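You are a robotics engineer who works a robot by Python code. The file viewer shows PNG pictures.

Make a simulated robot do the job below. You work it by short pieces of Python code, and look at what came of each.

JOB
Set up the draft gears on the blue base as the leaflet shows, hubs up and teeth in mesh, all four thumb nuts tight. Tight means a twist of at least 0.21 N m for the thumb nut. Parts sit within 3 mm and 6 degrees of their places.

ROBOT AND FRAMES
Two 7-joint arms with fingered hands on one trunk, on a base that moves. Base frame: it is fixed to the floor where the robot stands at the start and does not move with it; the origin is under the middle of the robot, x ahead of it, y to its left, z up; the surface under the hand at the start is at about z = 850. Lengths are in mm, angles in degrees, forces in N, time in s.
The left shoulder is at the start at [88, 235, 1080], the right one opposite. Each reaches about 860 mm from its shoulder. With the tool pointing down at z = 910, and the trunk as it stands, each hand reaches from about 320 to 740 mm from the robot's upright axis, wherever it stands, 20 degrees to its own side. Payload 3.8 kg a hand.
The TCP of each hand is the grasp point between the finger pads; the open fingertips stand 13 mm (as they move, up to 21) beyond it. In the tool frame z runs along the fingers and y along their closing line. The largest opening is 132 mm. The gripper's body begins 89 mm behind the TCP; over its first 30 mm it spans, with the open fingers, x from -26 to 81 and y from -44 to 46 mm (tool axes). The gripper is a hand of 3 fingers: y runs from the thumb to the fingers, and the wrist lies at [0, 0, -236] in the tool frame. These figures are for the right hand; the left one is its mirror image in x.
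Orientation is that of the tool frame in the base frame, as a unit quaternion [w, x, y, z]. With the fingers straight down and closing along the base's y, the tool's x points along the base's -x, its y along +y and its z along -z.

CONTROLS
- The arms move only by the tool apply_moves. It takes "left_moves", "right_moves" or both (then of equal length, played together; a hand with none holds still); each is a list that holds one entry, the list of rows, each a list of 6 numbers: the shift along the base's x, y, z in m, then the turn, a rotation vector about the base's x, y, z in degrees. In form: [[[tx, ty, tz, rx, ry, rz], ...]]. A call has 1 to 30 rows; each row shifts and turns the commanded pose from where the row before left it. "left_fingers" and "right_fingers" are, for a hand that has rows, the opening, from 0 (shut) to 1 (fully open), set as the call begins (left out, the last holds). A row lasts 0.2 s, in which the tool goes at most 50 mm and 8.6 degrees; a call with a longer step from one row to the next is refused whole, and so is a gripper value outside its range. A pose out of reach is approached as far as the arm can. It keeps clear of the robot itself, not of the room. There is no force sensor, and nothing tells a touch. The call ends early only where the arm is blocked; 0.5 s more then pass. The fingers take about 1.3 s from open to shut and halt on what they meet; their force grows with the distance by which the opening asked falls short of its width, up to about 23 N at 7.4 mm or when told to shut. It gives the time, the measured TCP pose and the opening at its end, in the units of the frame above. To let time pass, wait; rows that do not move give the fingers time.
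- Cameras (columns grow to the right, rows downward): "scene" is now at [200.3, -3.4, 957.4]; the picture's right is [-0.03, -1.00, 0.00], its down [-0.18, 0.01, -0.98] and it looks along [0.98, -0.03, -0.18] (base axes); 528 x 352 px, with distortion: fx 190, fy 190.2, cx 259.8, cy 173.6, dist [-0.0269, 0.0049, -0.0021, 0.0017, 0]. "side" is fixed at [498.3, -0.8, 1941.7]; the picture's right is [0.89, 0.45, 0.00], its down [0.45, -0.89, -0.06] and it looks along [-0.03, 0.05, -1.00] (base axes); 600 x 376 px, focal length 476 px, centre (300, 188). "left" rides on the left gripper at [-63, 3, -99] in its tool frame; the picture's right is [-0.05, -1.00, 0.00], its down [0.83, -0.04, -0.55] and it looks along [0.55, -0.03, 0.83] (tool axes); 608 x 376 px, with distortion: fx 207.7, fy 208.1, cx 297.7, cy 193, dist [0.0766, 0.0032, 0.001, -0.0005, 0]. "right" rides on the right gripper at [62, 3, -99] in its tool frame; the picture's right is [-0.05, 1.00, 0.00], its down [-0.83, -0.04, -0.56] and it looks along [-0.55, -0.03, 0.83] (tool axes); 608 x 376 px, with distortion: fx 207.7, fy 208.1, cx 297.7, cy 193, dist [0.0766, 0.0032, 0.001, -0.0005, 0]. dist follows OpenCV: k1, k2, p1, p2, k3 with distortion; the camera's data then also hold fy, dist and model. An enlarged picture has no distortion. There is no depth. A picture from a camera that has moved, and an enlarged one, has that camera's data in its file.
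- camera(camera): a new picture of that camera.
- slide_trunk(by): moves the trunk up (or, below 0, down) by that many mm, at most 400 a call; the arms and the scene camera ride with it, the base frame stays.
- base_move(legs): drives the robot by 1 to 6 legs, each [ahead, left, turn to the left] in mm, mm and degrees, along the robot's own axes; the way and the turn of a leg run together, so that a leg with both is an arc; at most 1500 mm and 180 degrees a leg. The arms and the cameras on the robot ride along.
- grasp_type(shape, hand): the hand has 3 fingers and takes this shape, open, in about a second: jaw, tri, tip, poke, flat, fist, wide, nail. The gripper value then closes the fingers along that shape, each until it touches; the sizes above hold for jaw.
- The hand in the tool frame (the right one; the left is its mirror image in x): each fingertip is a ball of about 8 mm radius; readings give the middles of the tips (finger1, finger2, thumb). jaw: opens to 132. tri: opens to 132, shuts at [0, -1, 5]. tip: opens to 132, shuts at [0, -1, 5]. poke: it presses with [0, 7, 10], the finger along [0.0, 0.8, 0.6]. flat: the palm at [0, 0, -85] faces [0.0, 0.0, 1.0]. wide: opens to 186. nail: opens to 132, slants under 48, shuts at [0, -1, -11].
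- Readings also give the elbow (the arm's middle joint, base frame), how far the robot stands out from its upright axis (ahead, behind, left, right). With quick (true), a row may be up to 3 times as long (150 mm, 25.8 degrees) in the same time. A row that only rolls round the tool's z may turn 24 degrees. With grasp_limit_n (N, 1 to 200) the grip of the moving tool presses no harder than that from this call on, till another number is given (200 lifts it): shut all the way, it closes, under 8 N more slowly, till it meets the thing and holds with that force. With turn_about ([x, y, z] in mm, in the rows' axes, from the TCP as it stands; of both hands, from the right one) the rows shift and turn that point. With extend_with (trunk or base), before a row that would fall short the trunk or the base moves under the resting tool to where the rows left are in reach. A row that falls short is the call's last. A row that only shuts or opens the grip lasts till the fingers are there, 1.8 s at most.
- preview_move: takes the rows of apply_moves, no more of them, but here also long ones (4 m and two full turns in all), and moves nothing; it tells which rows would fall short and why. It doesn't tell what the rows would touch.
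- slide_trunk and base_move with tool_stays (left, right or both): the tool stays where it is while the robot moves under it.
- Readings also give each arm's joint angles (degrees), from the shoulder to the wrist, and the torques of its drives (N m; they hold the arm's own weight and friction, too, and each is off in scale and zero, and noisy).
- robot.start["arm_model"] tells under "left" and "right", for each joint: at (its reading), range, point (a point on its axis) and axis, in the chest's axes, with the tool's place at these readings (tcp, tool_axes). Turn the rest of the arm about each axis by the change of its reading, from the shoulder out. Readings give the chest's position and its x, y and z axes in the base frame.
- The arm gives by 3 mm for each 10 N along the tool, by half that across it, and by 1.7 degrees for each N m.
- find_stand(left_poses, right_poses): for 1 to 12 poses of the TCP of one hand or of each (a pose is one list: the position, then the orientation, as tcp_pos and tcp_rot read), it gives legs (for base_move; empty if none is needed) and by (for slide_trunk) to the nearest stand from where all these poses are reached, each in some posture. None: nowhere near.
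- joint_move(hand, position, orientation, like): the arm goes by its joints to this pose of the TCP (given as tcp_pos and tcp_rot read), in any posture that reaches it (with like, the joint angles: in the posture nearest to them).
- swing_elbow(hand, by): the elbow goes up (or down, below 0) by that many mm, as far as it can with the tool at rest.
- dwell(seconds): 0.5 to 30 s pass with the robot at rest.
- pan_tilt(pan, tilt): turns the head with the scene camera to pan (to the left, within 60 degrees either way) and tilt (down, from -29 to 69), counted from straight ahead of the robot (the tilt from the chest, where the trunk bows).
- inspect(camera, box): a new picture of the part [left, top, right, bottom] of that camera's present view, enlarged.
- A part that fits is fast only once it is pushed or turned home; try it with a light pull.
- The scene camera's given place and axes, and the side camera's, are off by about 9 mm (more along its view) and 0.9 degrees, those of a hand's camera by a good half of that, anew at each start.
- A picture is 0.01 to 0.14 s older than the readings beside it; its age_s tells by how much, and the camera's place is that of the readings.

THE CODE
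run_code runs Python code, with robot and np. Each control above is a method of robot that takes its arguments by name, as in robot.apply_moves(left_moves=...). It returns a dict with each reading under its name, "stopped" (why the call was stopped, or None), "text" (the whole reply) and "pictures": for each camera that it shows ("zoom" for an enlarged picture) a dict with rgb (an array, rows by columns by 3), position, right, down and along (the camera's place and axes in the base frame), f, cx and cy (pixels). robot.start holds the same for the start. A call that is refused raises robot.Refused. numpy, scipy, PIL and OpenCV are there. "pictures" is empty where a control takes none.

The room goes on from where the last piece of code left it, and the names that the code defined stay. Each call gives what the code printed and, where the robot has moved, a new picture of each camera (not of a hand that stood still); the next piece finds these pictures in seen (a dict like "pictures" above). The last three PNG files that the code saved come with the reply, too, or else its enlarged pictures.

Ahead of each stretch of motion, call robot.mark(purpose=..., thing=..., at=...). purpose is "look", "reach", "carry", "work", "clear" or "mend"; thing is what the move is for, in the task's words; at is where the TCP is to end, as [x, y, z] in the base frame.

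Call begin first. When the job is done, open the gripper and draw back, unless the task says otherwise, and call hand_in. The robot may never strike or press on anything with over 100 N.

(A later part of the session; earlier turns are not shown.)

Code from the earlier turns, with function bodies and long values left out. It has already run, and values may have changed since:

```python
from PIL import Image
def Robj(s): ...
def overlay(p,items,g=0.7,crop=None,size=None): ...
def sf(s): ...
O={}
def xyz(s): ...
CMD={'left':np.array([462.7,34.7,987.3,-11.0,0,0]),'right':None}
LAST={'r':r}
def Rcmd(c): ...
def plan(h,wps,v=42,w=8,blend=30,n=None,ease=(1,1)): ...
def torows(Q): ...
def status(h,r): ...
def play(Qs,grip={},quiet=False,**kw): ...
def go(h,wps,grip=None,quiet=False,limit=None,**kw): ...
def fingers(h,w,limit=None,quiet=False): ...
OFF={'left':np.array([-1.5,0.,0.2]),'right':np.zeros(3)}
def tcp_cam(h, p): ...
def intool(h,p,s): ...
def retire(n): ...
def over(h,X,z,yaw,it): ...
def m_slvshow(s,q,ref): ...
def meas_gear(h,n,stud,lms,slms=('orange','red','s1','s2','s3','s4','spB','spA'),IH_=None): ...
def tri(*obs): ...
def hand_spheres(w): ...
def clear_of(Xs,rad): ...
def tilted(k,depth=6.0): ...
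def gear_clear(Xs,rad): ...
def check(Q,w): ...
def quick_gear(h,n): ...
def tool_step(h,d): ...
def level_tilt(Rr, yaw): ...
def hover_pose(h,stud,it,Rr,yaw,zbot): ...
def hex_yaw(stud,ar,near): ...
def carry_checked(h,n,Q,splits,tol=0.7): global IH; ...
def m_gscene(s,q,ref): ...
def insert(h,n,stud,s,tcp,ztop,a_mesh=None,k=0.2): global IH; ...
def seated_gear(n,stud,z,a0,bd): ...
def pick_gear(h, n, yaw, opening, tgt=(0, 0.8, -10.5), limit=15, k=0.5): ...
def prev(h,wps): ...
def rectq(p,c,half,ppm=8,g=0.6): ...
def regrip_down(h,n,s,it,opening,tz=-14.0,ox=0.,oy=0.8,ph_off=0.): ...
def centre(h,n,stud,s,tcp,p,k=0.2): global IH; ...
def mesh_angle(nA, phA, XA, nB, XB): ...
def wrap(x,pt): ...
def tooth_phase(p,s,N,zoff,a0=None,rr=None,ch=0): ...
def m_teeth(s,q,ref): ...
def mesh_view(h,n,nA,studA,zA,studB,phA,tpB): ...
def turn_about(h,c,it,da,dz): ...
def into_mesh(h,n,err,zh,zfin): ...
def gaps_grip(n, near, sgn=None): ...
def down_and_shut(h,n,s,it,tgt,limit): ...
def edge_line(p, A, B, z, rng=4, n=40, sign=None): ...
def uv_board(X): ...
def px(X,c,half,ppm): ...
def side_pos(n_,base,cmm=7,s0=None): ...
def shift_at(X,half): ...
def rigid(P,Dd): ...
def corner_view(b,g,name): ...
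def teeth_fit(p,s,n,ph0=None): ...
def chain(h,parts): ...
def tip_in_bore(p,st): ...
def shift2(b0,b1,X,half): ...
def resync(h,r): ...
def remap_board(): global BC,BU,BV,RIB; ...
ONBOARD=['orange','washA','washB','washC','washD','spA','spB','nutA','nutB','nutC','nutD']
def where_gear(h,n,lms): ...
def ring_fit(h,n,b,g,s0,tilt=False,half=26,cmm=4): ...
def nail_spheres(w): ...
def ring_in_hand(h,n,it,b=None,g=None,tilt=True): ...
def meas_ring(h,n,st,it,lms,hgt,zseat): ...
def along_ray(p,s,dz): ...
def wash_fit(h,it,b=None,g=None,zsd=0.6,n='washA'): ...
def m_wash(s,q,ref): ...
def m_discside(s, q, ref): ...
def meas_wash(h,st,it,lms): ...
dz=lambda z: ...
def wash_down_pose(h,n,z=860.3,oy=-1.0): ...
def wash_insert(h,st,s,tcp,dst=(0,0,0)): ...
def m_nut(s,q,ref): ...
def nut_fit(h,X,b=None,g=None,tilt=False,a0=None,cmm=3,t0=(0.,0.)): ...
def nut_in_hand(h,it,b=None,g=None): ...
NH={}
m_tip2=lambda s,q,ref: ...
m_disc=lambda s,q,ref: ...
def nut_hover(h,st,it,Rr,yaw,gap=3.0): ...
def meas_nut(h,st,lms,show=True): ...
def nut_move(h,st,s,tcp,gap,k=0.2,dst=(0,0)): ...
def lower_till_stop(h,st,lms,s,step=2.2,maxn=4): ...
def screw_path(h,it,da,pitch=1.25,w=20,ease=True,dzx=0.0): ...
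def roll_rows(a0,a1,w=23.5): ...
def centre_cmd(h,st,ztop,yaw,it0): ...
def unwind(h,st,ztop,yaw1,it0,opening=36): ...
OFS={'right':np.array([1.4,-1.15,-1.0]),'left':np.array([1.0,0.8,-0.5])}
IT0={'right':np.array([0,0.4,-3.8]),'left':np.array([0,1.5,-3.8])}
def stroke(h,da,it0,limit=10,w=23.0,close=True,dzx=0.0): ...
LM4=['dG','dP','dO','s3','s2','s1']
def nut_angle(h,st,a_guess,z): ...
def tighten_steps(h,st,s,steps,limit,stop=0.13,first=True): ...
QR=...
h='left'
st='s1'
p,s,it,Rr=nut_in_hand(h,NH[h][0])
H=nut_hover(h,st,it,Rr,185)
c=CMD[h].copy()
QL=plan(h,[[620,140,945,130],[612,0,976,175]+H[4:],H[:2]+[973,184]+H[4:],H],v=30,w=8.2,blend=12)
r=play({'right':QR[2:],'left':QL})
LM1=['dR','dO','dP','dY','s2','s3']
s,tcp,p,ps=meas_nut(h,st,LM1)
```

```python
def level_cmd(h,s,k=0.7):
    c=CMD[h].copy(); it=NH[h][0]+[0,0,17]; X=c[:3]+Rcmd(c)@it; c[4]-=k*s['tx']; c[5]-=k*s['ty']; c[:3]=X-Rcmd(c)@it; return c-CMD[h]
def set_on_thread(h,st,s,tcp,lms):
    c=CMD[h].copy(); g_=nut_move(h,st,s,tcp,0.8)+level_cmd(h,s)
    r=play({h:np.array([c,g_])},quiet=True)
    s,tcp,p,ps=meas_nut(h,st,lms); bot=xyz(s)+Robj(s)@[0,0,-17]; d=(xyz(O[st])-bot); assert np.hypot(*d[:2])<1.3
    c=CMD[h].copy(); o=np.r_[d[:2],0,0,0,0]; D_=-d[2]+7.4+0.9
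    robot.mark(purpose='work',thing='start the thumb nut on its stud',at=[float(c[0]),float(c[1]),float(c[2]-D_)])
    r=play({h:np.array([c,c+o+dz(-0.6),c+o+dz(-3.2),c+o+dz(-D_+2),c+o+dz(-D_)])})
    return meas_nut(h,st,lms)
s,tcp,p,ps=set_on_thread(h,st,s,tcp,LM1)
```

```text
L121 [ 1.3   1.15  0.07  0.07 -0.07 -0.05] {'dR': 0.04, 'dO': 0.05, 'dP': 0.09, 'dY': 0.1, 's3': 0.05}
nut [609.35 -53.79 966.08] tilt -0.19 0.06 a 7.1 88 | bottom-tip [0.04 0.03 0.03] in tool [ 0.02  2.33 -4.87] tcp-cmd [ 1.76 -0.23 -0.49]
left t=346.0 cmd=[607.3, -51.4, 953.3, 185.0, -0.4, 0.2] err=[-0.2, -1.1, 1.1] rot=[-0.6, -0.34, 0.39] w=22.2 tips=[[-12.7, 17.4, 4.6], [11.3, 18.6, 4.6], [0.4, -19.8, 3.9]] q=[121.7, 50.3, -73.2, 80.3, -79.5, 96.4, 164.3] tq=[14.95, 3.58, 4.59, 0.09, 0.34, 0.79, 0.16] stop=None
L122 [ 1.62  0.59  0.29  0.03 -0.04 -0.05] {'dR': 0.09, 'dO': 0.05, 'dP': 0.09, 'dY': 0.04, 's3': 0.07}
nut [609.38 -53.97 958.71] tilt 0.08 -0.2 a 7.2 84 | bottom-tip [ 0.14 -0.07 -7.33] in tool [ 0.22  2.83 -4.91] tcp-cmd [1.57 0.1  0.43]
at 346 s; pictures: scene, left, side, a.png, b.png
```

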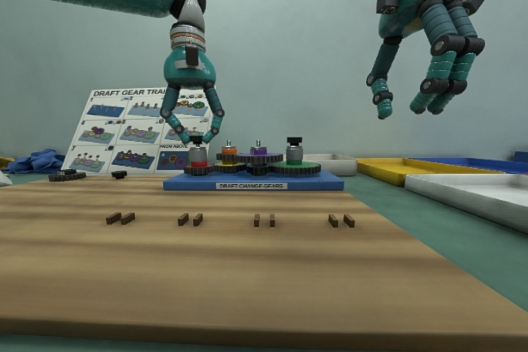

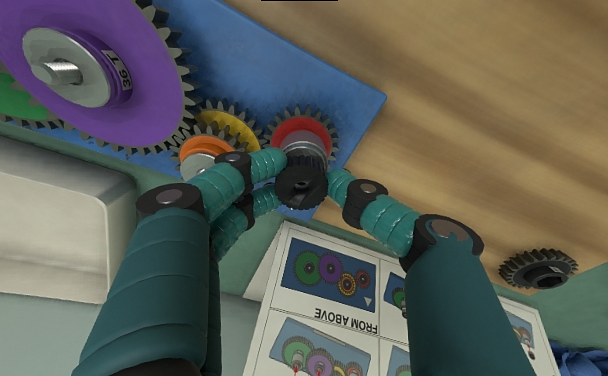

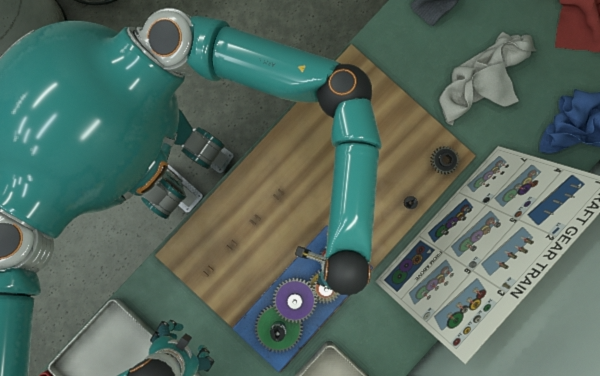

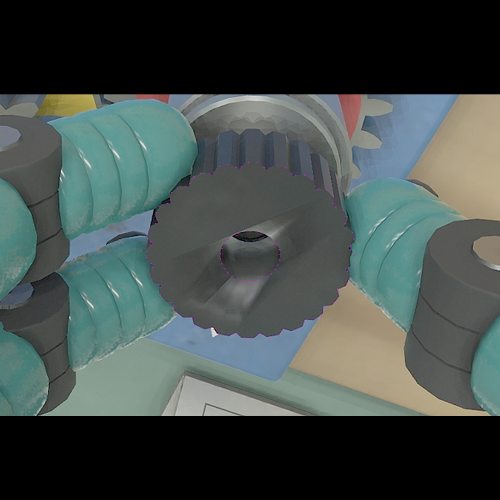

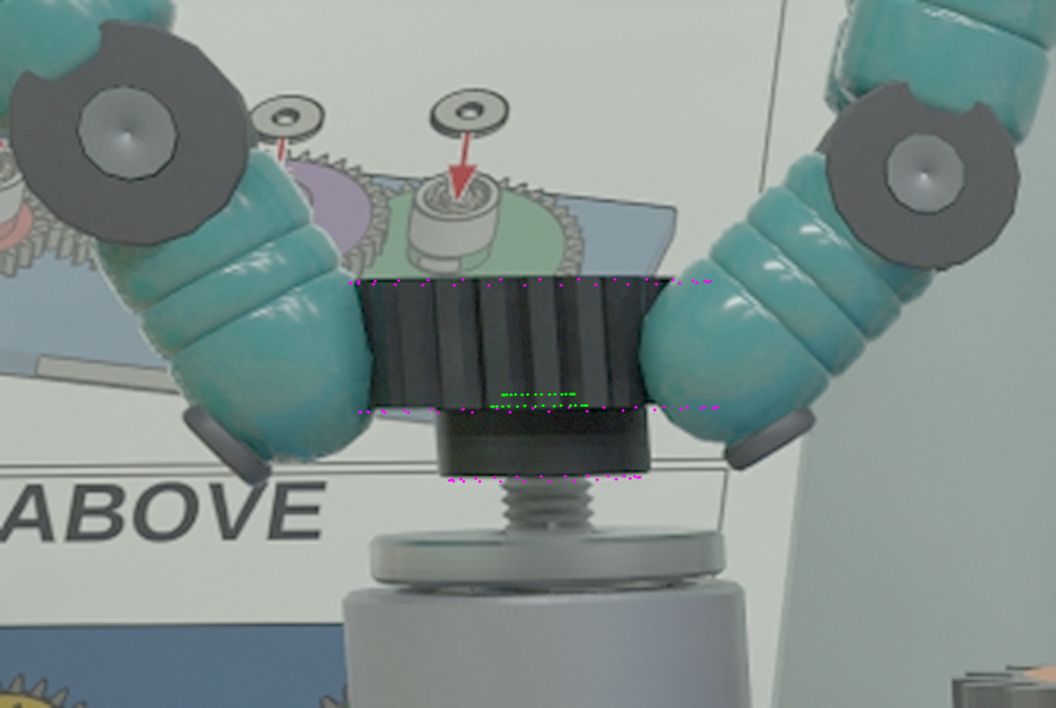

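```python
robot.mark(purpose='work',thing='screw the thumb nut down on the first stud',at=[609.,-54.,950.])
it1=np.array([0.05,2.35,-4.9]); z0=s['z']
try: r=play({h:screw_path(h,it1,-332,w=22,dzx=0.2)})
except robot.Refused as e: print('refused',e)
else:
    s,tcp,p,ps=meas_nut(h,st,LM1); print('advance',round(z0-s['z'],2))
```

```text
left t=349.8 cmd=[606.3, -51.8, 952.4, -147.0, -0.5, -0.0] err=[-0.6, -0.8, 0.3] rot=[-0.62, -0.76, -0.11] w=22.7 tips=[[-12.7, 17.4, 4.6], [11.3, 18.6, 4.6], [0.4, -19.8, 3.9]] q=[114.8, 47.9, -62.1, 81.0, -87.2, 102.6, -166.8] tq=[13.68, 3.15, 4.32, 0.89, 0.54, 0.71, 0.14] stop=None
L123 [ 0.38  0.57  0.03 -0.05  0.    0.08] {'dR': 0.05, 'dO': 0.06, 'dY': 0.06, 's2': 0.04}
nut [609.43 -53.83 957.68] tilt -0.06 -0.12 a 6.1 87 | bottom-tip [ 0.17  0.03 -8.36] in tool [ 0.01  2.75 -5.46] tcp-cmd [ 1.73  0.13 -0.21]
advance 1.03
at 350 s; pictures: scene, left, side, a.png, b.png
```

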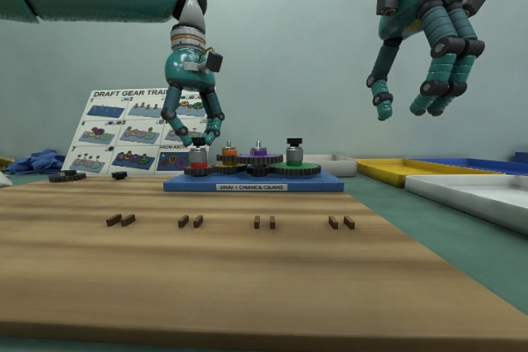

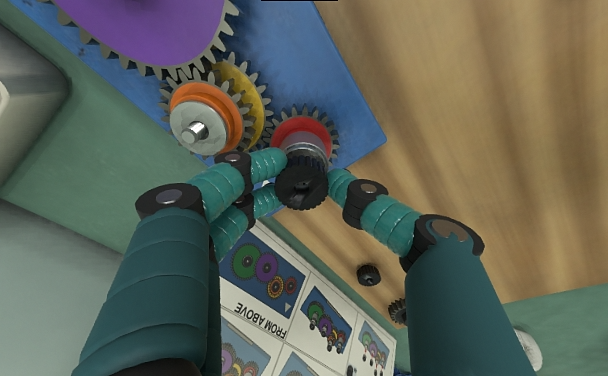

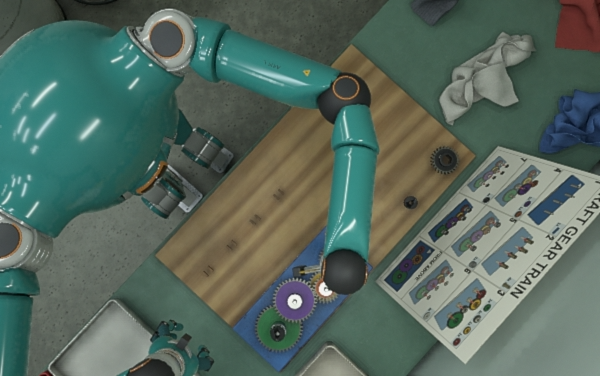

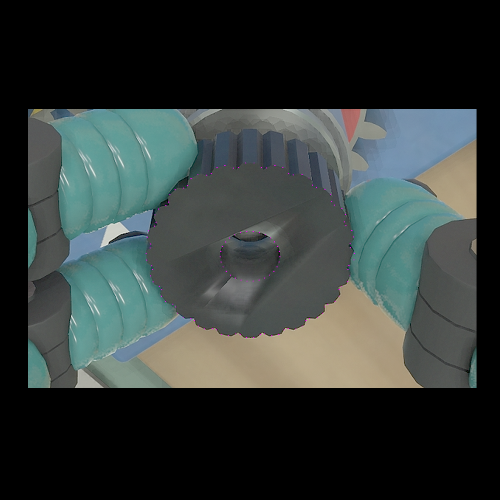

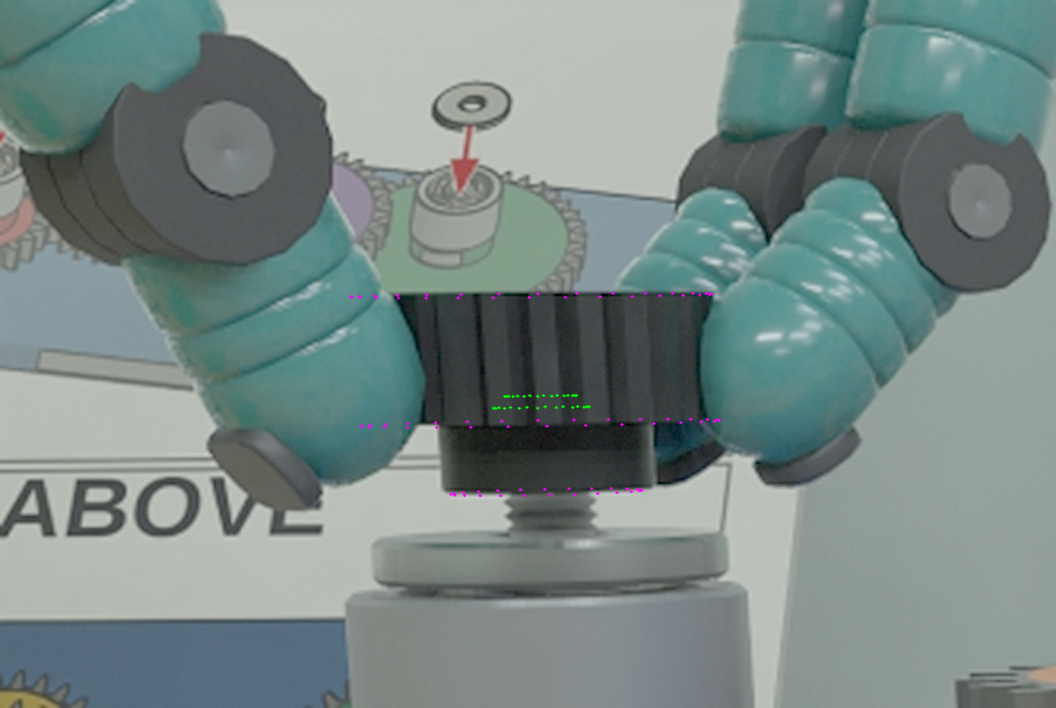

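```python
OFS['left']=np.array([1.65,0.0,-0.7]); IT0['left']=np.array([0,2.2,-3.8])
def stroke(h,da,it0,limit=10,w=23.0,dzx=0.0):
    Q=screw_path(h,it0,da,w=w,dzx=dzx); Q=np.vstack([Q[:1],Q])
    return play({h:Q},{h:0},quiet=True,grasp_limit_n=limit)
def run_down(h,st,s,lms,y_hi,da,nstrokes,opening=36):
    for k in range(nstrokes):
        r=unwind(h,st,s['z'],y_hi,IT0[h],opening)
        NH[h]=(IT0[h],None); s,tcp,p,ps=meas_nut(h,st,lms,show=False); e=NH[h][0]-IT0[h]
        assert np.hypot(*e[:2])<1.8 and s['z']>954.9, 'check'
        z0=s['z']; r=stroke(h,da,IT0[h])
        s,tcp,p,ps=meas_nut(h,st,lms,show=(k==nstrokes-1)); print('>> advance',round(z0-s['z'],2),'tq',r[h+'_joint torques'][4:],'q7',r[h+'_joint angles'][6])
        assert z0-s['z']>0.7
    return s
s=run_down(h,st,s,LM1,185,-332,3)
```

```text
left t=354.5 cmd=[607.5, -51.7, 954.6, 185.0, 0.0, 0.0] err=[0.8, 1.4, -2.3] rot=[-0.68, -0.14, 0.27] w=36.1 tips=[[-12.2, 25.1, 4.8], [12.0, 25.8, 5.7], [-0.9, -27.4, 3.8]] q=[120.7, 49.8, -73.0, 80.0, -80.3, 96.5, 164.2] tq=[16.6, 1.92, 5.21, -0.61, 0.18, -0.01, 0.18] stop=None
L124 [ 0.25  0.71  1.    0.06  0.02 -0.03] {'dR': 0.13, 'dO': 0.05, 'dP': 0.05, 'dY': 0.07, 's3': 0.09}
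nut [609.43 -53.93 957.47] tilt 0.02 -0.12 a 6.1 116 | bottom-tip [ 0.16 -0.05 -8.58] in tool [-0.24  3.7  -4.95] tcp-cmd [ 1.88  1.39 -2.11]
L125 [ 1.01  0.81  0.12 -0.03 -0.03  0.01] {'dR': 0.01, 'dO': 0.05, 'dY': 0.1, 's2': 0.05}
nut [609.28 -53.86 956.58] tilt -0.07 -0.22 a 7.3 84 | bottom-tip [ 0.05 -0.01 -9.46] in tool [-0.24  2.94 -5.25] tcp-cmd [ 1.49  0.68 -2.15]
>> advance 0.88 tq [0.21, 0.45, 0.08] q7 -166.8
left t=363.7 cmd=[607.5, -51.7, 953.5, 185.0, 0.0, 0.0] err=[-0.3, -0.2, -1.9] rot=[-0.44, -0.36, 0.16] w=36.8 tips=[[-12.5, 25.7, 5.4], [11.8, 25.6, 5.4], [-0.3, -26.8, 4.1]] q=[121.1, 49.9, -72.7, 80.5, -80.4, 97.0, 164.5] tq=[16.47, 2.74, 5.57, -0.59, 0.2, -0.19, 0.17] stop=None
L126 [ 0.99  0.67  0.18  0.04 -0.05 -0.06] {'dR': 0.05, 'dO': 0.06, 'dP': 0.11, 's3': 0.04}
nut [609.39 -53.87 956.41] tilt 0.06 -0.16 a 7.3 113 | bottom-tip [ 0.14  0.02 -9.64] in tool [ 0.83  3.57 -4.65] tcp-cmd [ 0.82  1.25 -1.77]
L127 [ 0.09  0.42 -0.29  0.03 -0.05 -0.05] {'dR': 0.08, 'dO': 0.1, 'dY': 0.15, 's2': 0.06}
nut [609.36 -53.77 955.38] tilt -0.13 -0.14 a 7.6 85 | bottom-tip [  0.11   0.06 -10.66] in tool [ 0.42  2.7  -4.91] tcp-cmd [ 1.14  0.25 -1.9 ]
>> advance 1.02 tq [-0.15, 0.56, 0.14] q7 -167.1
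left t=373.0 cmd=[607.5, -51.7, 952.3, 185.0, 0.0, 0.0] err=[0.4, 0.5, -2.3] rot=[-0.57, -0.02, 0.39] w=35.3 tips=[[-12.0, 26.8, 6.1], [11.9, 25.1, 5.9], [-0.1, -27.0, 4.0]] q=[119.9, 49.5, -72.9, 80.0, -80.8, 96.3, 164.3] tq=[16.09, 1.98, 5.39, -0.51, 0.05, -0.09, 0.16] stop=None
L128 [ 0.99  0.82 -0.05  0.04 -0.06 -0.08] {'dR': 0.05, 'dO': 0.09, 'dP': 0.15, 'dY': 0.09, 's3': 0.06}
nut [609.42 -54.   955.33] tilt 0.09 -0.14 a 7.5 116 | bottom-tip [  0.16  -0.1  -10.72] in tool [-0.14  2.74 -5.52] tcp-cmd [ 1.87  0.36 -2.51]
L129 [-0.48 -0.13  0.21 -0.07  0.06  0.03] {'dR': 0.03, 'dO': 0.04, 'dY': 0.06, 's2': 0.04}
nut [609.48 -53.95 954.18] tilt -0.06 0.03 a 8.0 88 | bottom-tip [  0.18  -0.09 -11.87] in tool [-0.61  2.27 -5.6 ] tcp-cmd [ 2.36  0.23 -2.59]
>> advance 1.15 tq [-0.1, 0.62, 0.13] q7 -167.0
at 377 s; pictures: scene, left, side, a.png, b.png
```

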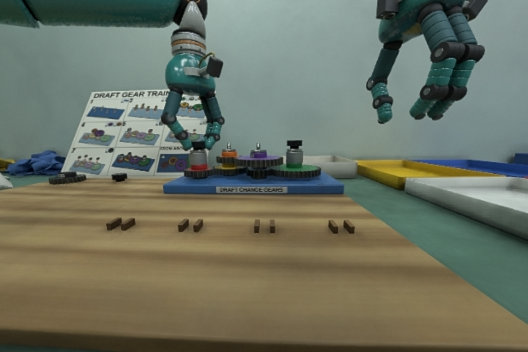

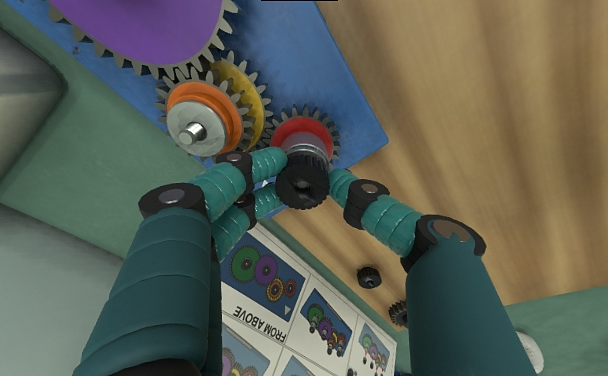

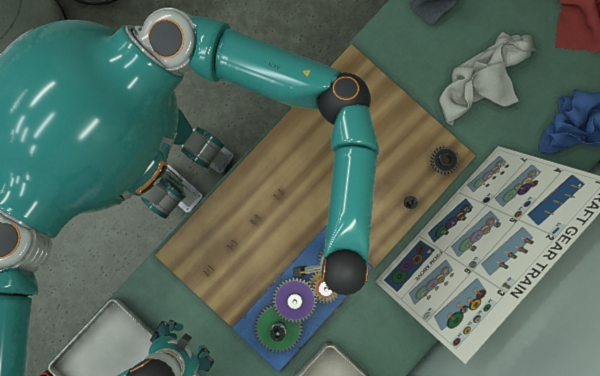

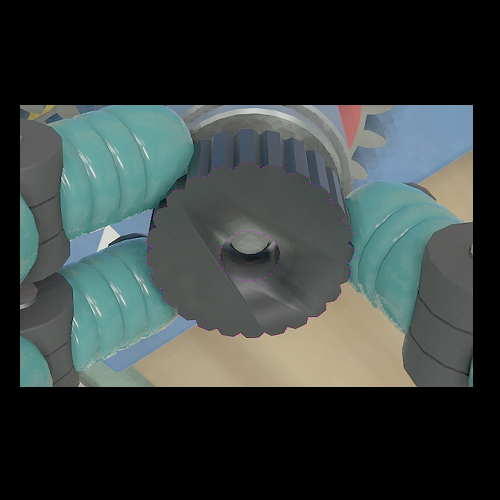

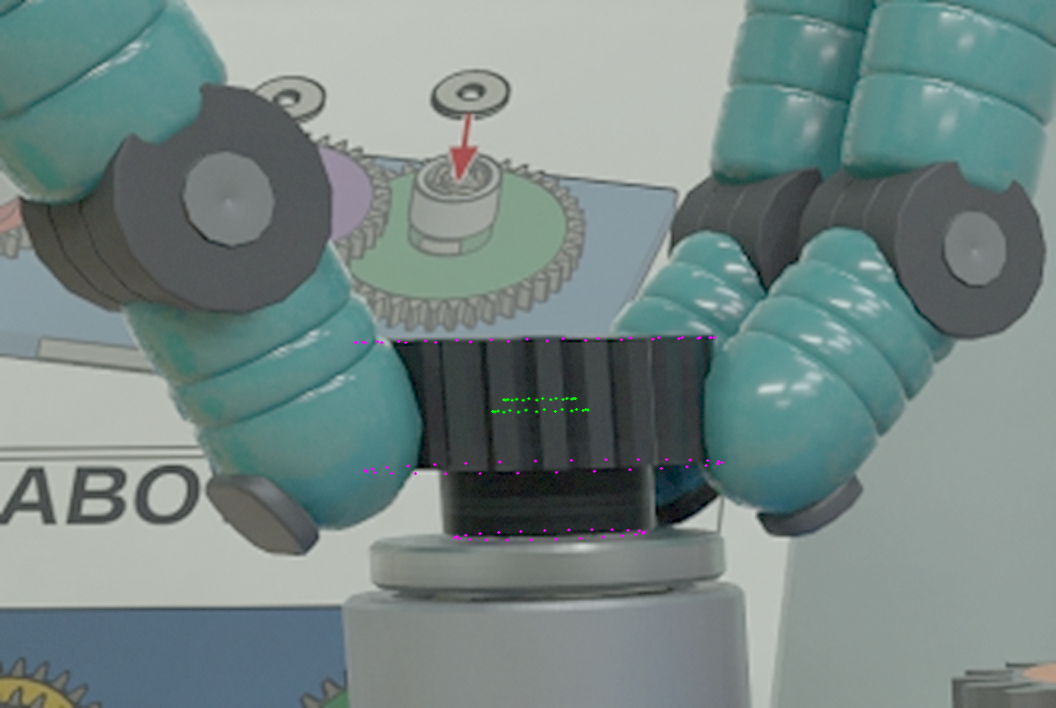

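```python
for k in ['s1','s2','s3','s4','nutA','nutC','dR','dO','dP','dY','dG']:
    print(k,{a:round(float(b),2) for a,b in O[k].items() if np.isscalar(b)})
print(OFF,list(O.keys()))
print(status('left',LAST['r']))
```

```text
s1 {'x': 609.3, 'y': -53.87, 'z': 949.04, 'rt': 3.0, 'rs': 5.87, 'rms': 0.06, 'n': 54.0, 'inl': 53.0, 'r': 6.85}
s2 {'x': 622.55, 'y': -115.04, 'z': 949.03, 'rt': 3.0, 'rs': 5.87, 'rms': 0.04, 'n': 53.0, 'inl': 50.0, 'r': 6.85}
s3 {'x': 575.97, 'y': -167.3, 'z': 949.02, 'rt': 3.0, 'rs': 5.87, 'rms': 0.03, 'n': 54.0, 'inl': 52.0, 'r': 6.85}
s4 {'x': 573.77, 'y': -239.9, 'z': 949.04, 'rt': 3.0, 'rs': 5.87, 'rms': 0.02, 'n': 51.0, 'inl': 48.0, 'r': 6.85}
nutA {'x': 472.65, 'y': 274.68, 'z': 881.06, 'ri': 4.27, 'ro': 14.9, 'rms': 0.14, 'n': 100.0, 'inl': 80.0}
nutC {'x': 713.06, 'y': 135.67, 'z': 881.08, 'ri': 4.27, 'ro': 14.9, 'rms': 0.14, 'n': 100.0, 'inl': 72.0}
dR {'x': 609.71, 'y': -54.25, 'z': 900.2, 'rd': 23.12, 'rms': 0.08, 'n': 90.0, 'inl': 90.0}
dO {'x': 622.47, 'y': -115.23, 'z': 922.2, 'rd': 20.62, 'rms': 0.07, 'n': 90.0, 'inl': 90.0}
dP {'x': 576.14, 'y': -167.61, 'z': 922.2, 'rd': 40.62, 'rms': 0.1, 'n': 90.0, 'inl': 90.0}
dY {'x': 622.38, 'y': -115.32, 'z': 900.2, 'rd': 30.62, 'rms': 0.07, 'n': 81.0, 'inl': 70.0}
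dG {'x': 573.63, 'y': -239.81, 'z': 900.2, 'rd': 45.62, 'rms': 0.13, 'n': 72.0, 'inl': 71.0}
{'left': array([ 0.1,  0.4, -0.3]), 'right': array([ 0.3, -0.3, -0.3])} ['red', 'yellow', 'white', 'green', 'orange', 'purple', 'slvA', 'slvB', 'slvC', 'slvD', 'washA', 'washB', 'washC', 'spA', 'spB', 'nutA', 'nutB', 'nutC', 'nutD', 's1', 's2', 's3', 's4', 'washD', 'black', 'old_slvB', 'old_slvA', 'old_slvD', 'old_slvC', 'old_green', 'old_red', 'old_white', 'old_washB', 'old_yellow', 'old_spA', 'old_orange', 'old_spB', 'old_washA', 'old_washC', 'old_washD', 'old_nutD', 'old_nutB', 'dR', 'dY', 'dO', 'dP', 'dG']
left t=377.4 cmd=[606.4, -52.0, 951.1, -147.0, 0.0, -0.0] err=[0.8, -1.2, -1.3] rot=[-0.81, -0.48, -0.01] w=21.7 tips=[[-12.1, 17.9, 5.0], [11.7, 18.9, 5.4], [-0.1, -19.0, 4.8]] q=[113.7, 47.5, -62.1, 80.7, -87.8, 102.3, -167.0] tq=[15.87, 5.26, 5.36, -0.04, -0.1, 0.62, 0.13] stop=None
at 377 s; pictures: none, as the robot has not moved
```

```python
h='left'; st='s1'
OFS['left']=np.array([1.65,0.3,-2.0])
robot.mark(purpose='work',thing='tighten the thumb nut on the first stud',at=[608.,-54.,952.])
r=unwind(h,st,s['z'],105,IT0[h],36)
NH[h]=(IT0[h],None); s,tcp,p,ps=meas_nut(h,st,LM1)
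```

```text
left t=381.2 cmd=[609.8, -53.6, 952.4, 105.0, 0.0, 0.0] err=[0.8, 1.1, -2.2] rot=[-0.41, 0.6, 0.27] w=36.8 tips=[[-12.3, 26.2, 5.4], [12.0, 25.7, 5.8], [0.1, -27.0, 3.8]] q=[118.6, 48.2, -69.4, 78.2, -82.5, 99.2, 83.5] tq=[16.67, 2.19, 5.53, -0.45, 0.13, -0.11, 0.08] stop=None
L130 [ 1.01  0.13  0.46  0.03 -0.05 -0.01] {'dR': 0.09, 'dO': 0.05, 'dP': 0.05, 'dY': 0.29, 's2': 0.08, 's3': 0.06}
nut [609.36 -53.97 954.28] tilt 0.0 0.07 a 7.9 120 | bottom-tip [  0.04  -0.1  -11.77] in tool [ 0.28  3.02 -4.54] tcp-cmd [ 2.37  0.67 -2.68]
at 381 s; pictures: scene, left, side, a.png, b.png
```

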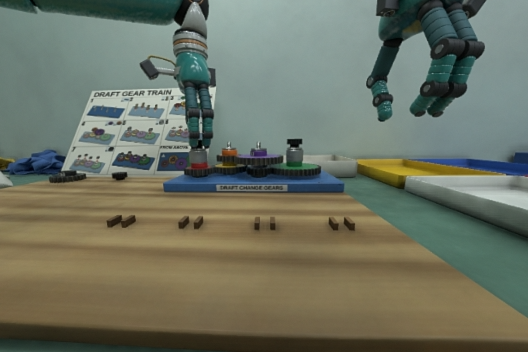

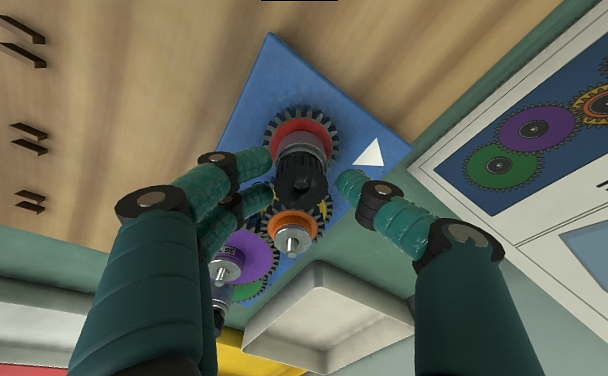

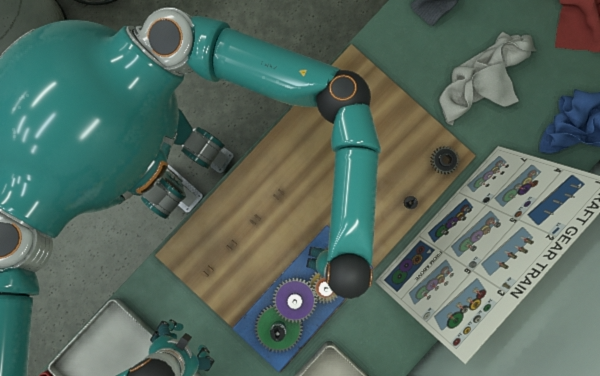

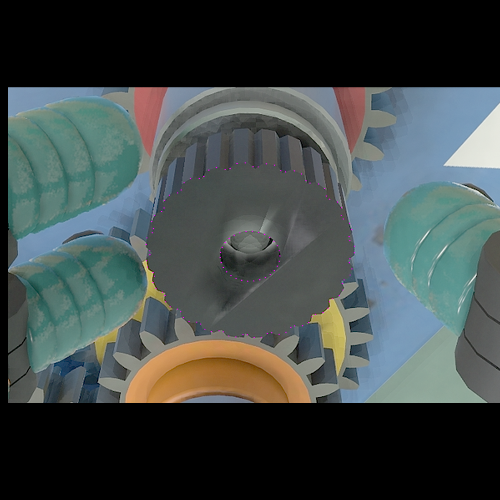

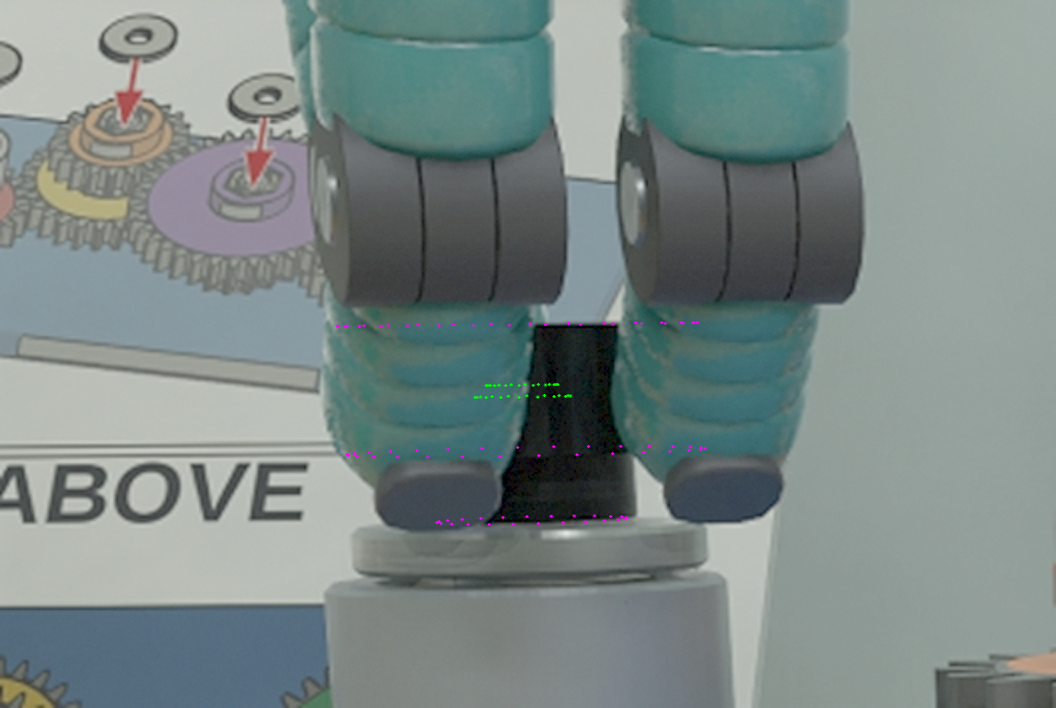

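```python
r,s=tighten_steps(h,st,s,[-75,-40,-25,-20,-20,-15],16)
```

```text
yaw 30 tq7 -0.03 lag 4.3 nut a 12.3 w 23.1 roterr [ 0.58  0.51 -0.2 ] [[-11.6, 19.6, 5.0], [12.1, 18.9, 5.3], [-0.3, -18.9, 3.7]]
yaw -10 tq7 -0.12 lag 1.0 nut a 3.2 w 23.1 roterr [0.93 0.15 0.36] [[-11.6, 19.6, 5.0], [12.1, 18.9, 5.3], [-0.2, -19.1, 3.0]]
yaw -35 tq7 -0.12 lag 1.1 nut a 9.4 w 23.1 roterr [ 0.55 -0.17 -0.17] [[-11.6, 19.6, 5.0], [12.1, 18.9, 5.3], [-0.2, -19.1, 3.0]]
yaw -55 tq7 -0.03 lag 4.0 nut a 8.3 w 22.7 roterr [ 0.71 -0.37  0.23] [[-11.6, 19.6, 5.0], [12.0, 18.1, 4.8], [-0.2, -19.1, 3.0]]
yaw -75 tq7 -0.34 lag 7.5 nut a 10.8 w 22.4 roterr [ 0.29 -0.37  0.37] [[-11.6, 19.6, 5.0], [11.4, 17.0, 5.0], [-0.2, -19.1, 3.0]]
at 388 s; pictures: scene, left, side, 1976_zoom.png, 1979_zoom.png, 1982_zoom.png
```

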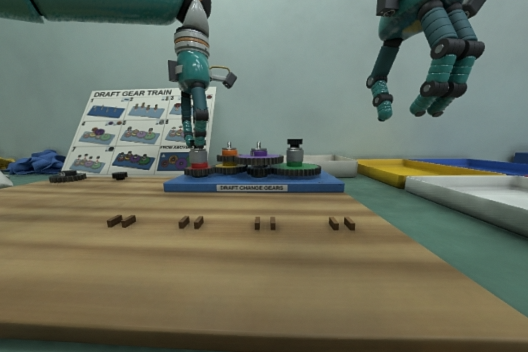

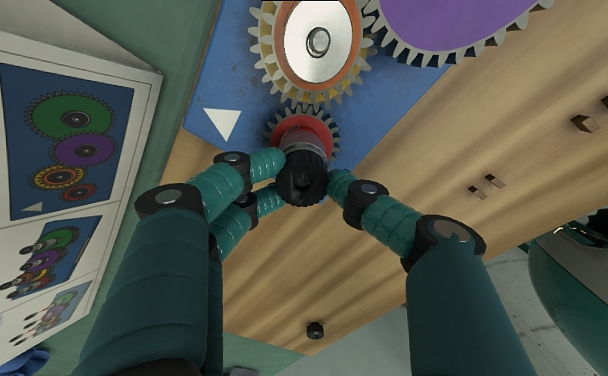

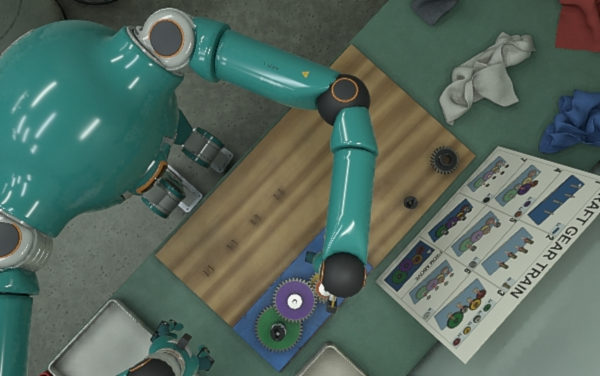

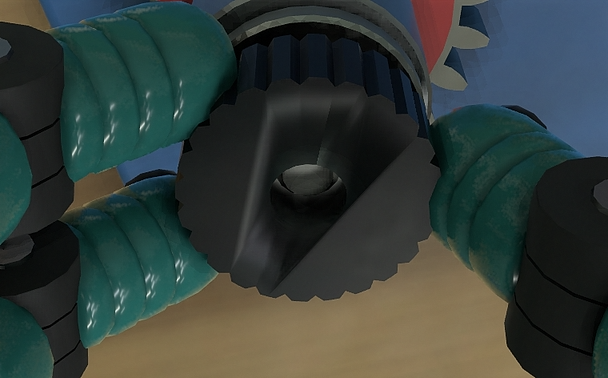

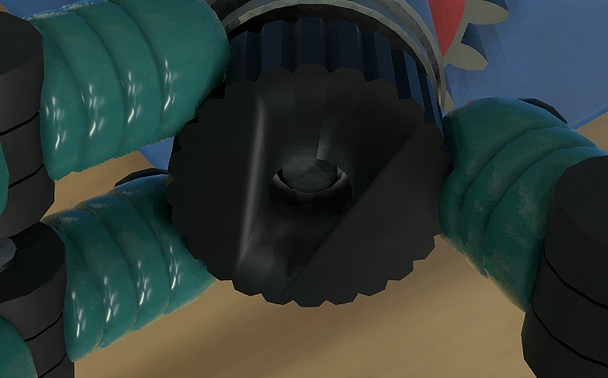

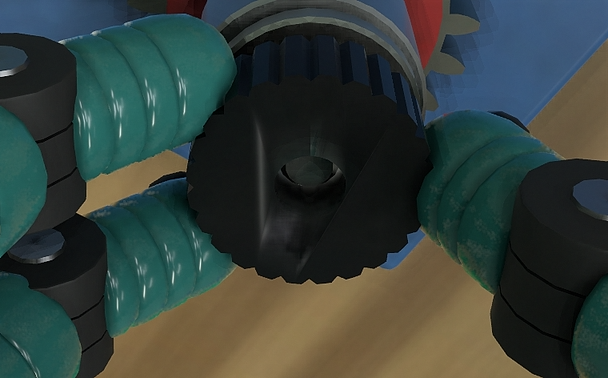

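```python
r,s=tighten_steps(h,st,s,[-8],200,stop=0.33)
print(status(h,r))
s,tcp,p,ps=meas_nut(h,st,LM1)
```

```text
yaw -83 tq7 -0.4 lag 2.2 nut a 5.0 w 22.5 roterr [ 0.44 -0.54  0.38] [[-11.6, 19.6, 5.0], [11.4, 17.0, 5.0], [-0.2, -19.1, 3.0]]
left t=389.4 cmd=[605.5, -54.4, 951.7, -83.0, 0.0, -0.0] err=[1.2, 0.1, -2.2] rot=[0.44, -0.54, 0.38] w=22.5 tips=[[-11.6, 19.6, 5.0], [11.4, 17.0, 5.0], [-0.2, -19.1, 3.0]] q=[115.5, 47.1, -63.8, 80.1, -87.0, 102.8, -102.2] tq=[18.24, 1.84, 7.16, 0.63, 0.18, -0.81, -0.25] stop=None
L131 [-0.73  0.51 -0.32 -0.02 -0.02 -0.03] {'dR': 0.03, 'dO': 0.04, 's2': 0.09}
nut [609.26 -53.8  953.44] tilt 0.18 -0.01 a 4.9 84 | bottom-tip [ -0.04   0.12 -12.61] in tool [-1.44  2.42 -4.05] tcp-cmd [ 1.25  1.78 -2.36]
at 389 s; pictures: scene, left, side, a.png, b.png
```

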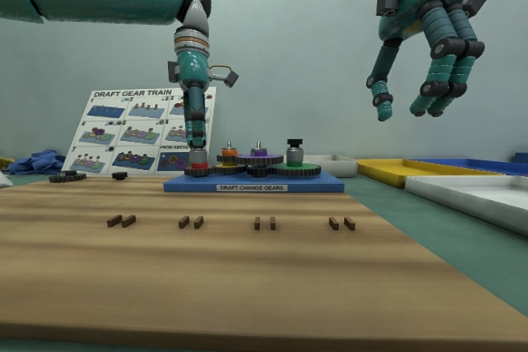

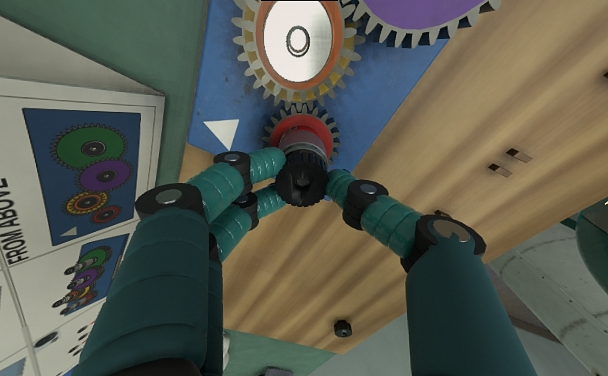

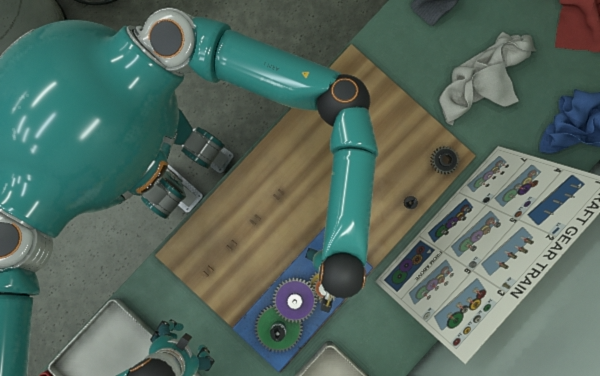

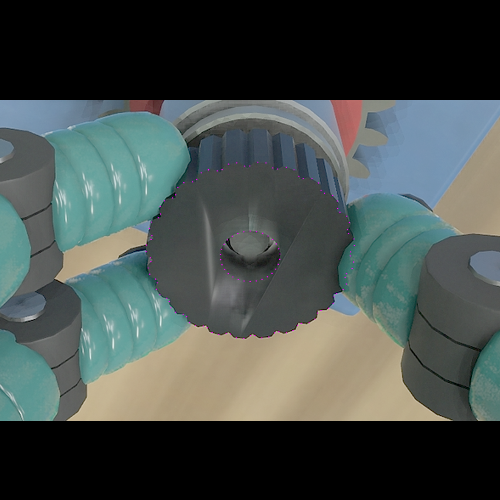

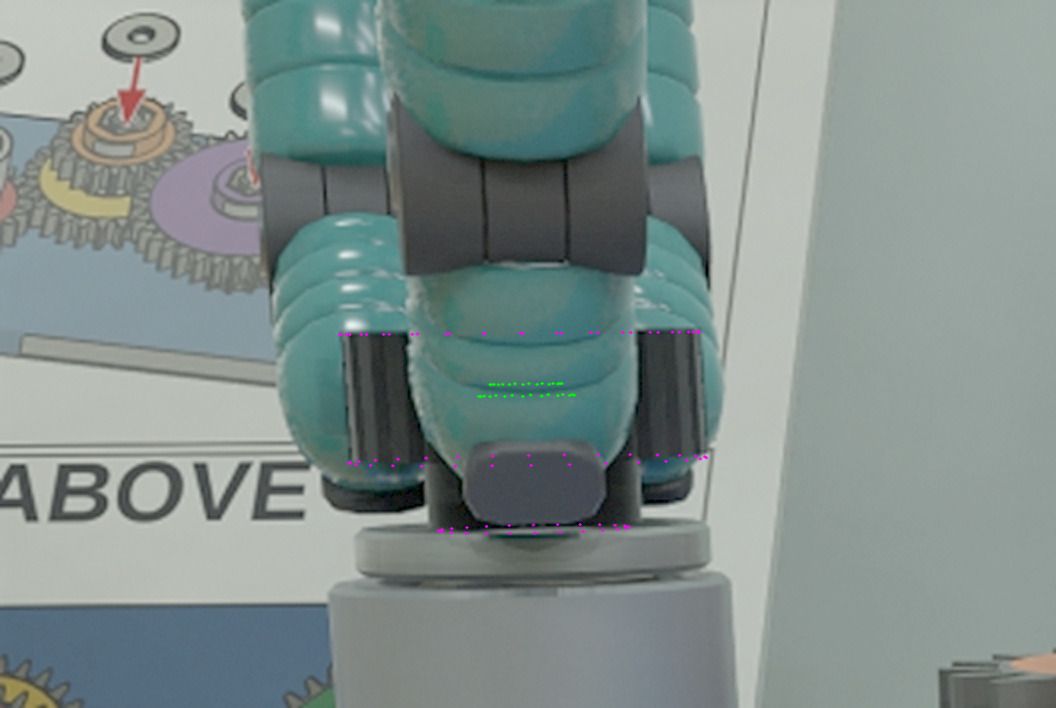

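```python
SEAT={'s1':dict(s)}
n='nutC'; X=xyz(O[n]); c=CMD[h].copy()
tgt=over(h,X,903,75,np.array([0,2.0,0]))
wps=[[c[0],c[1],984,c[3]+4],[tgt[0]-5,tgt[1]-12,960,66],[tgt[0],tgt[1],925,75],tgt]
print(prev(h,wps))
Q=plan(h,wps,blend=25); print(len(Q)); print(Q.round(1)[:,:4])
```

```text
every row is in reach
23
[[ 6.055e+02 -5.440e+01  9.517e+02 -8.300e+01]
 [ 6.057e+02 -5.410e+01  9.645e+02 -8.110e+01]
 [ 6.097e+02 -4.720e+01  9.785e+02 -7.370e+01]
 [ 6.151e+02 -3.810e+01  9.813e+02 -6.570e+01]
 [ 6.208e+02 -2.840e+01  9.805e+02 -5.770e+01]
 [ 6.265e+02 -1.870e+01  9.792e+02 -4.970e+01]
 [ 6.323e+02 -8.900e+00  9.778e+02 -4.180e+01]
 [ 6.380e+02  8.000e-01  9.765e+02 -3.380e+01]
 [ 6.438e+02  1.060e+01  9.752e+02 -2.580e+01]
 [ 6.495e+02  2.030e+01  9.739e+02 -1.780e+01]
 [ 6.553e+02  3.010e+01  9.726e+02 -9.800e+00]
 [ 6.610e+02  3.980e+01  9.712e+02 -1.900e+00]
 [ 6.668e+02  4.960e+01  9.699e+02  6.100e+00]
 [ 6.725e+02  5.930e+01  9.686e+02  1.410e+01]
 [ 6.782e+02  6.910e+01  9.673e+02  2.210e+01]
 [ 6.840e+02  7.880e+01  9.660e+02  3.000e+01]
 [ 6.897e+02  8.850e+01  9.646e+02  3.800e+01]
 [ 6.955e+02  9.830e+01  9.633e+02  4.600e+01]
 [ 7.012e+02  1.081e+02  9.615e+02  5.400e+01]
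 [ 7.068e+02  1.179e+02  9.570e+02  6.190e+01]
 [ 7.121e+02  1.280e+02  9.444e+02  6.990e+01]
 [ 7.148e+02  1.344e+02  9.143e+02  7.480e+01]
 [ 7.149e+02  1.348e+02  9.033e+02  7.500e+01]]
at 389 s; pictures: scene, side
```

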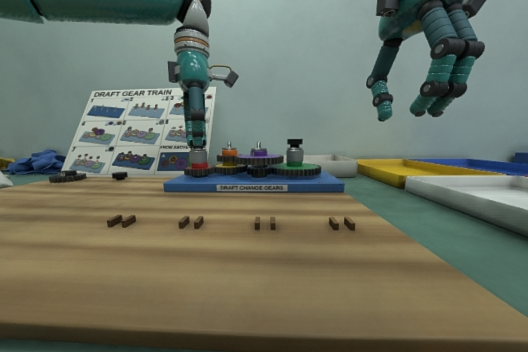

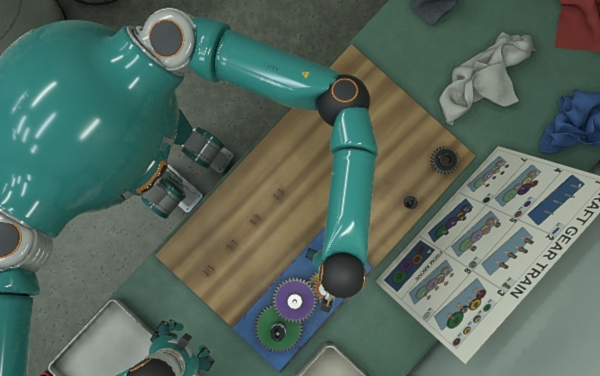

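```python
robot.mark(purpose='reach',thing='thumb nut for the second stud',at=[float(tgt[0]),float(tgt[1]),878.])
Q=np.vstack([Q[:1],Q]); r=play({h:Q},{h:42})
p,sn=nut_fit(h,xyz(O[n])); it,Rr=intool(h,p,sn); t,Rt=tcp_cam(h,p)
print(xyz(sn).round(2),sn['inl'],sn['rms'],'in tool',it.round(2),'tcp-cmd',(t-CMD[h][:3]).round(2))
Image.fromarray(overlay(p,[(m_nut,sn)],g=0.5,crop=2.4,size=500)).save('a.png')
```

```text
left t=395.4 cmd=[714.9, 134.8, 903.3, 75.0, 0.0, 0.0] err=[-0.5, -0.1, -0.6] rot=[0.01, 0.73, 0.21] w=41.4 tips=[[-11.8, 28.4, 5.7], [11.8, 28.7, 5.5], [-0.3, -30.0, 3.7]] q=[112.2, 61.5, -74.5, 61.9, -84.0, 94.1, 22.0] tq=[15.83, 3.25, 4.67, -0.06, 0.07, -0.05, 0.11] stop=None
[712.19 137.16 880.57] 118 0.024175646936043522 in tool [-0.85  2.86 20.04] tcp-cmd [ 0.11  0.82 -2.74]
at 395 s; pictures: scene, left, side, a.png
```

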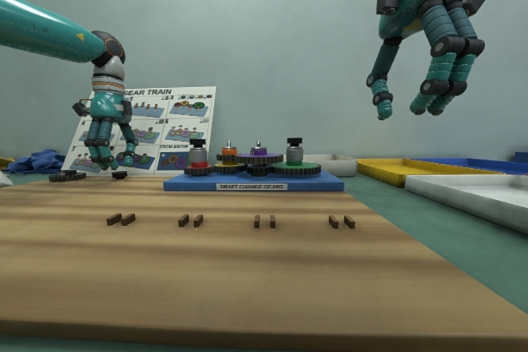

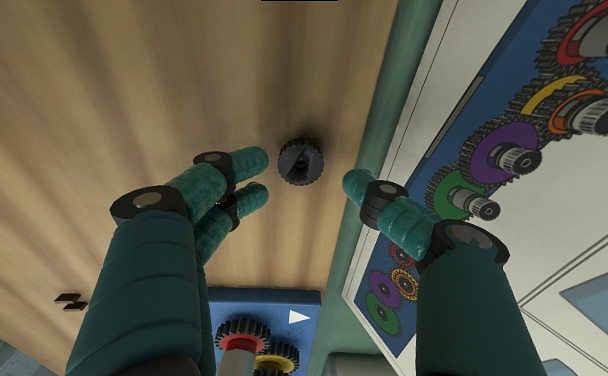

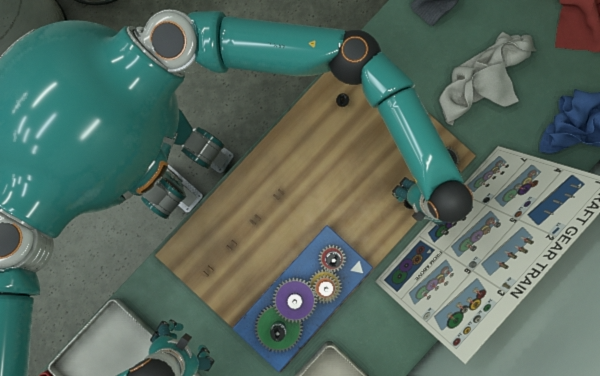

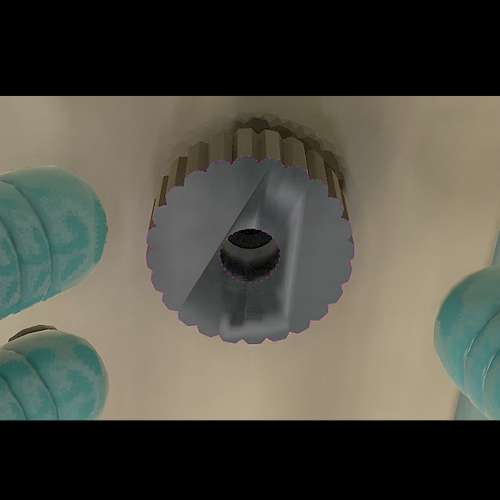

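```python
g_=tool_step(h,it-np.array([0,2.0,-3.7]))
r=go(h,[g_],quiet=True,v=20)
r=fingers(h,0,limit=12)
retire(n); ONBOARD.remove(n)
robot.mark(purpose='carry',thing='thumb nut to the second stud',at=[622.,-115.,965.])
c=CMD[h].copy(); r=go(h,[c+dz(22)],v=20)
p,s,it,Rr=nut_in_hand(h,np.array([0,2.0,-3.7])); NH[h]=(it,Rr); print(it.round(2),s['tx'],s['ty'],s['inl'],s['rms'])
Image.fromarray(overlay(p,[(m_nut,s)],g=0.5,crop=2.4,size=500)).save('a.png')
```

```text
left t=397.9 cmd=[714.3, 135.8, 879.6, 75.0, 0.0, 0.0] err=[-1.2, -1.1, -2.2] rot=[0.01, 0.73, 0.21] w=21.5 tips=[[-12.1, 20.7, 5.0], [11.9, 20.3, 4.8], [-0.1, -18.6, 3.7]] q=[110.0, 61.6, -74.7, 63.1, -84.6, 91.8, 22.5] tq=[15.89, 3.62, 5.05, -0.18, 0.1, -0.1, 0.19] stop=None
left t=399.7 cmd=[714.3, 135.8, 901.6, 75.0, 0.0, 0.0] err=[-1.2, -1.7, -3.1] rot=[0.01, 0.73, 0.21] w=21.8 tips=[[-12.1, 20.7, 5.0], [11.5, 19.6, 4.9], [-0.1, -18.6, 3.7]] q=[111.9, 61.7, -74.3, 62.4, -84.2, 94.0, 22.2] tq=[15.49, 3.29, 5.12, -0.39, 0.09, -0.09, 0.17] stop=None
[-0.85  3.48 -3.31] -0.648116107765752 -0.8977670422562992 89 0.025948754458539846
at 400 s; pictures: scene, left, side, a.png
```

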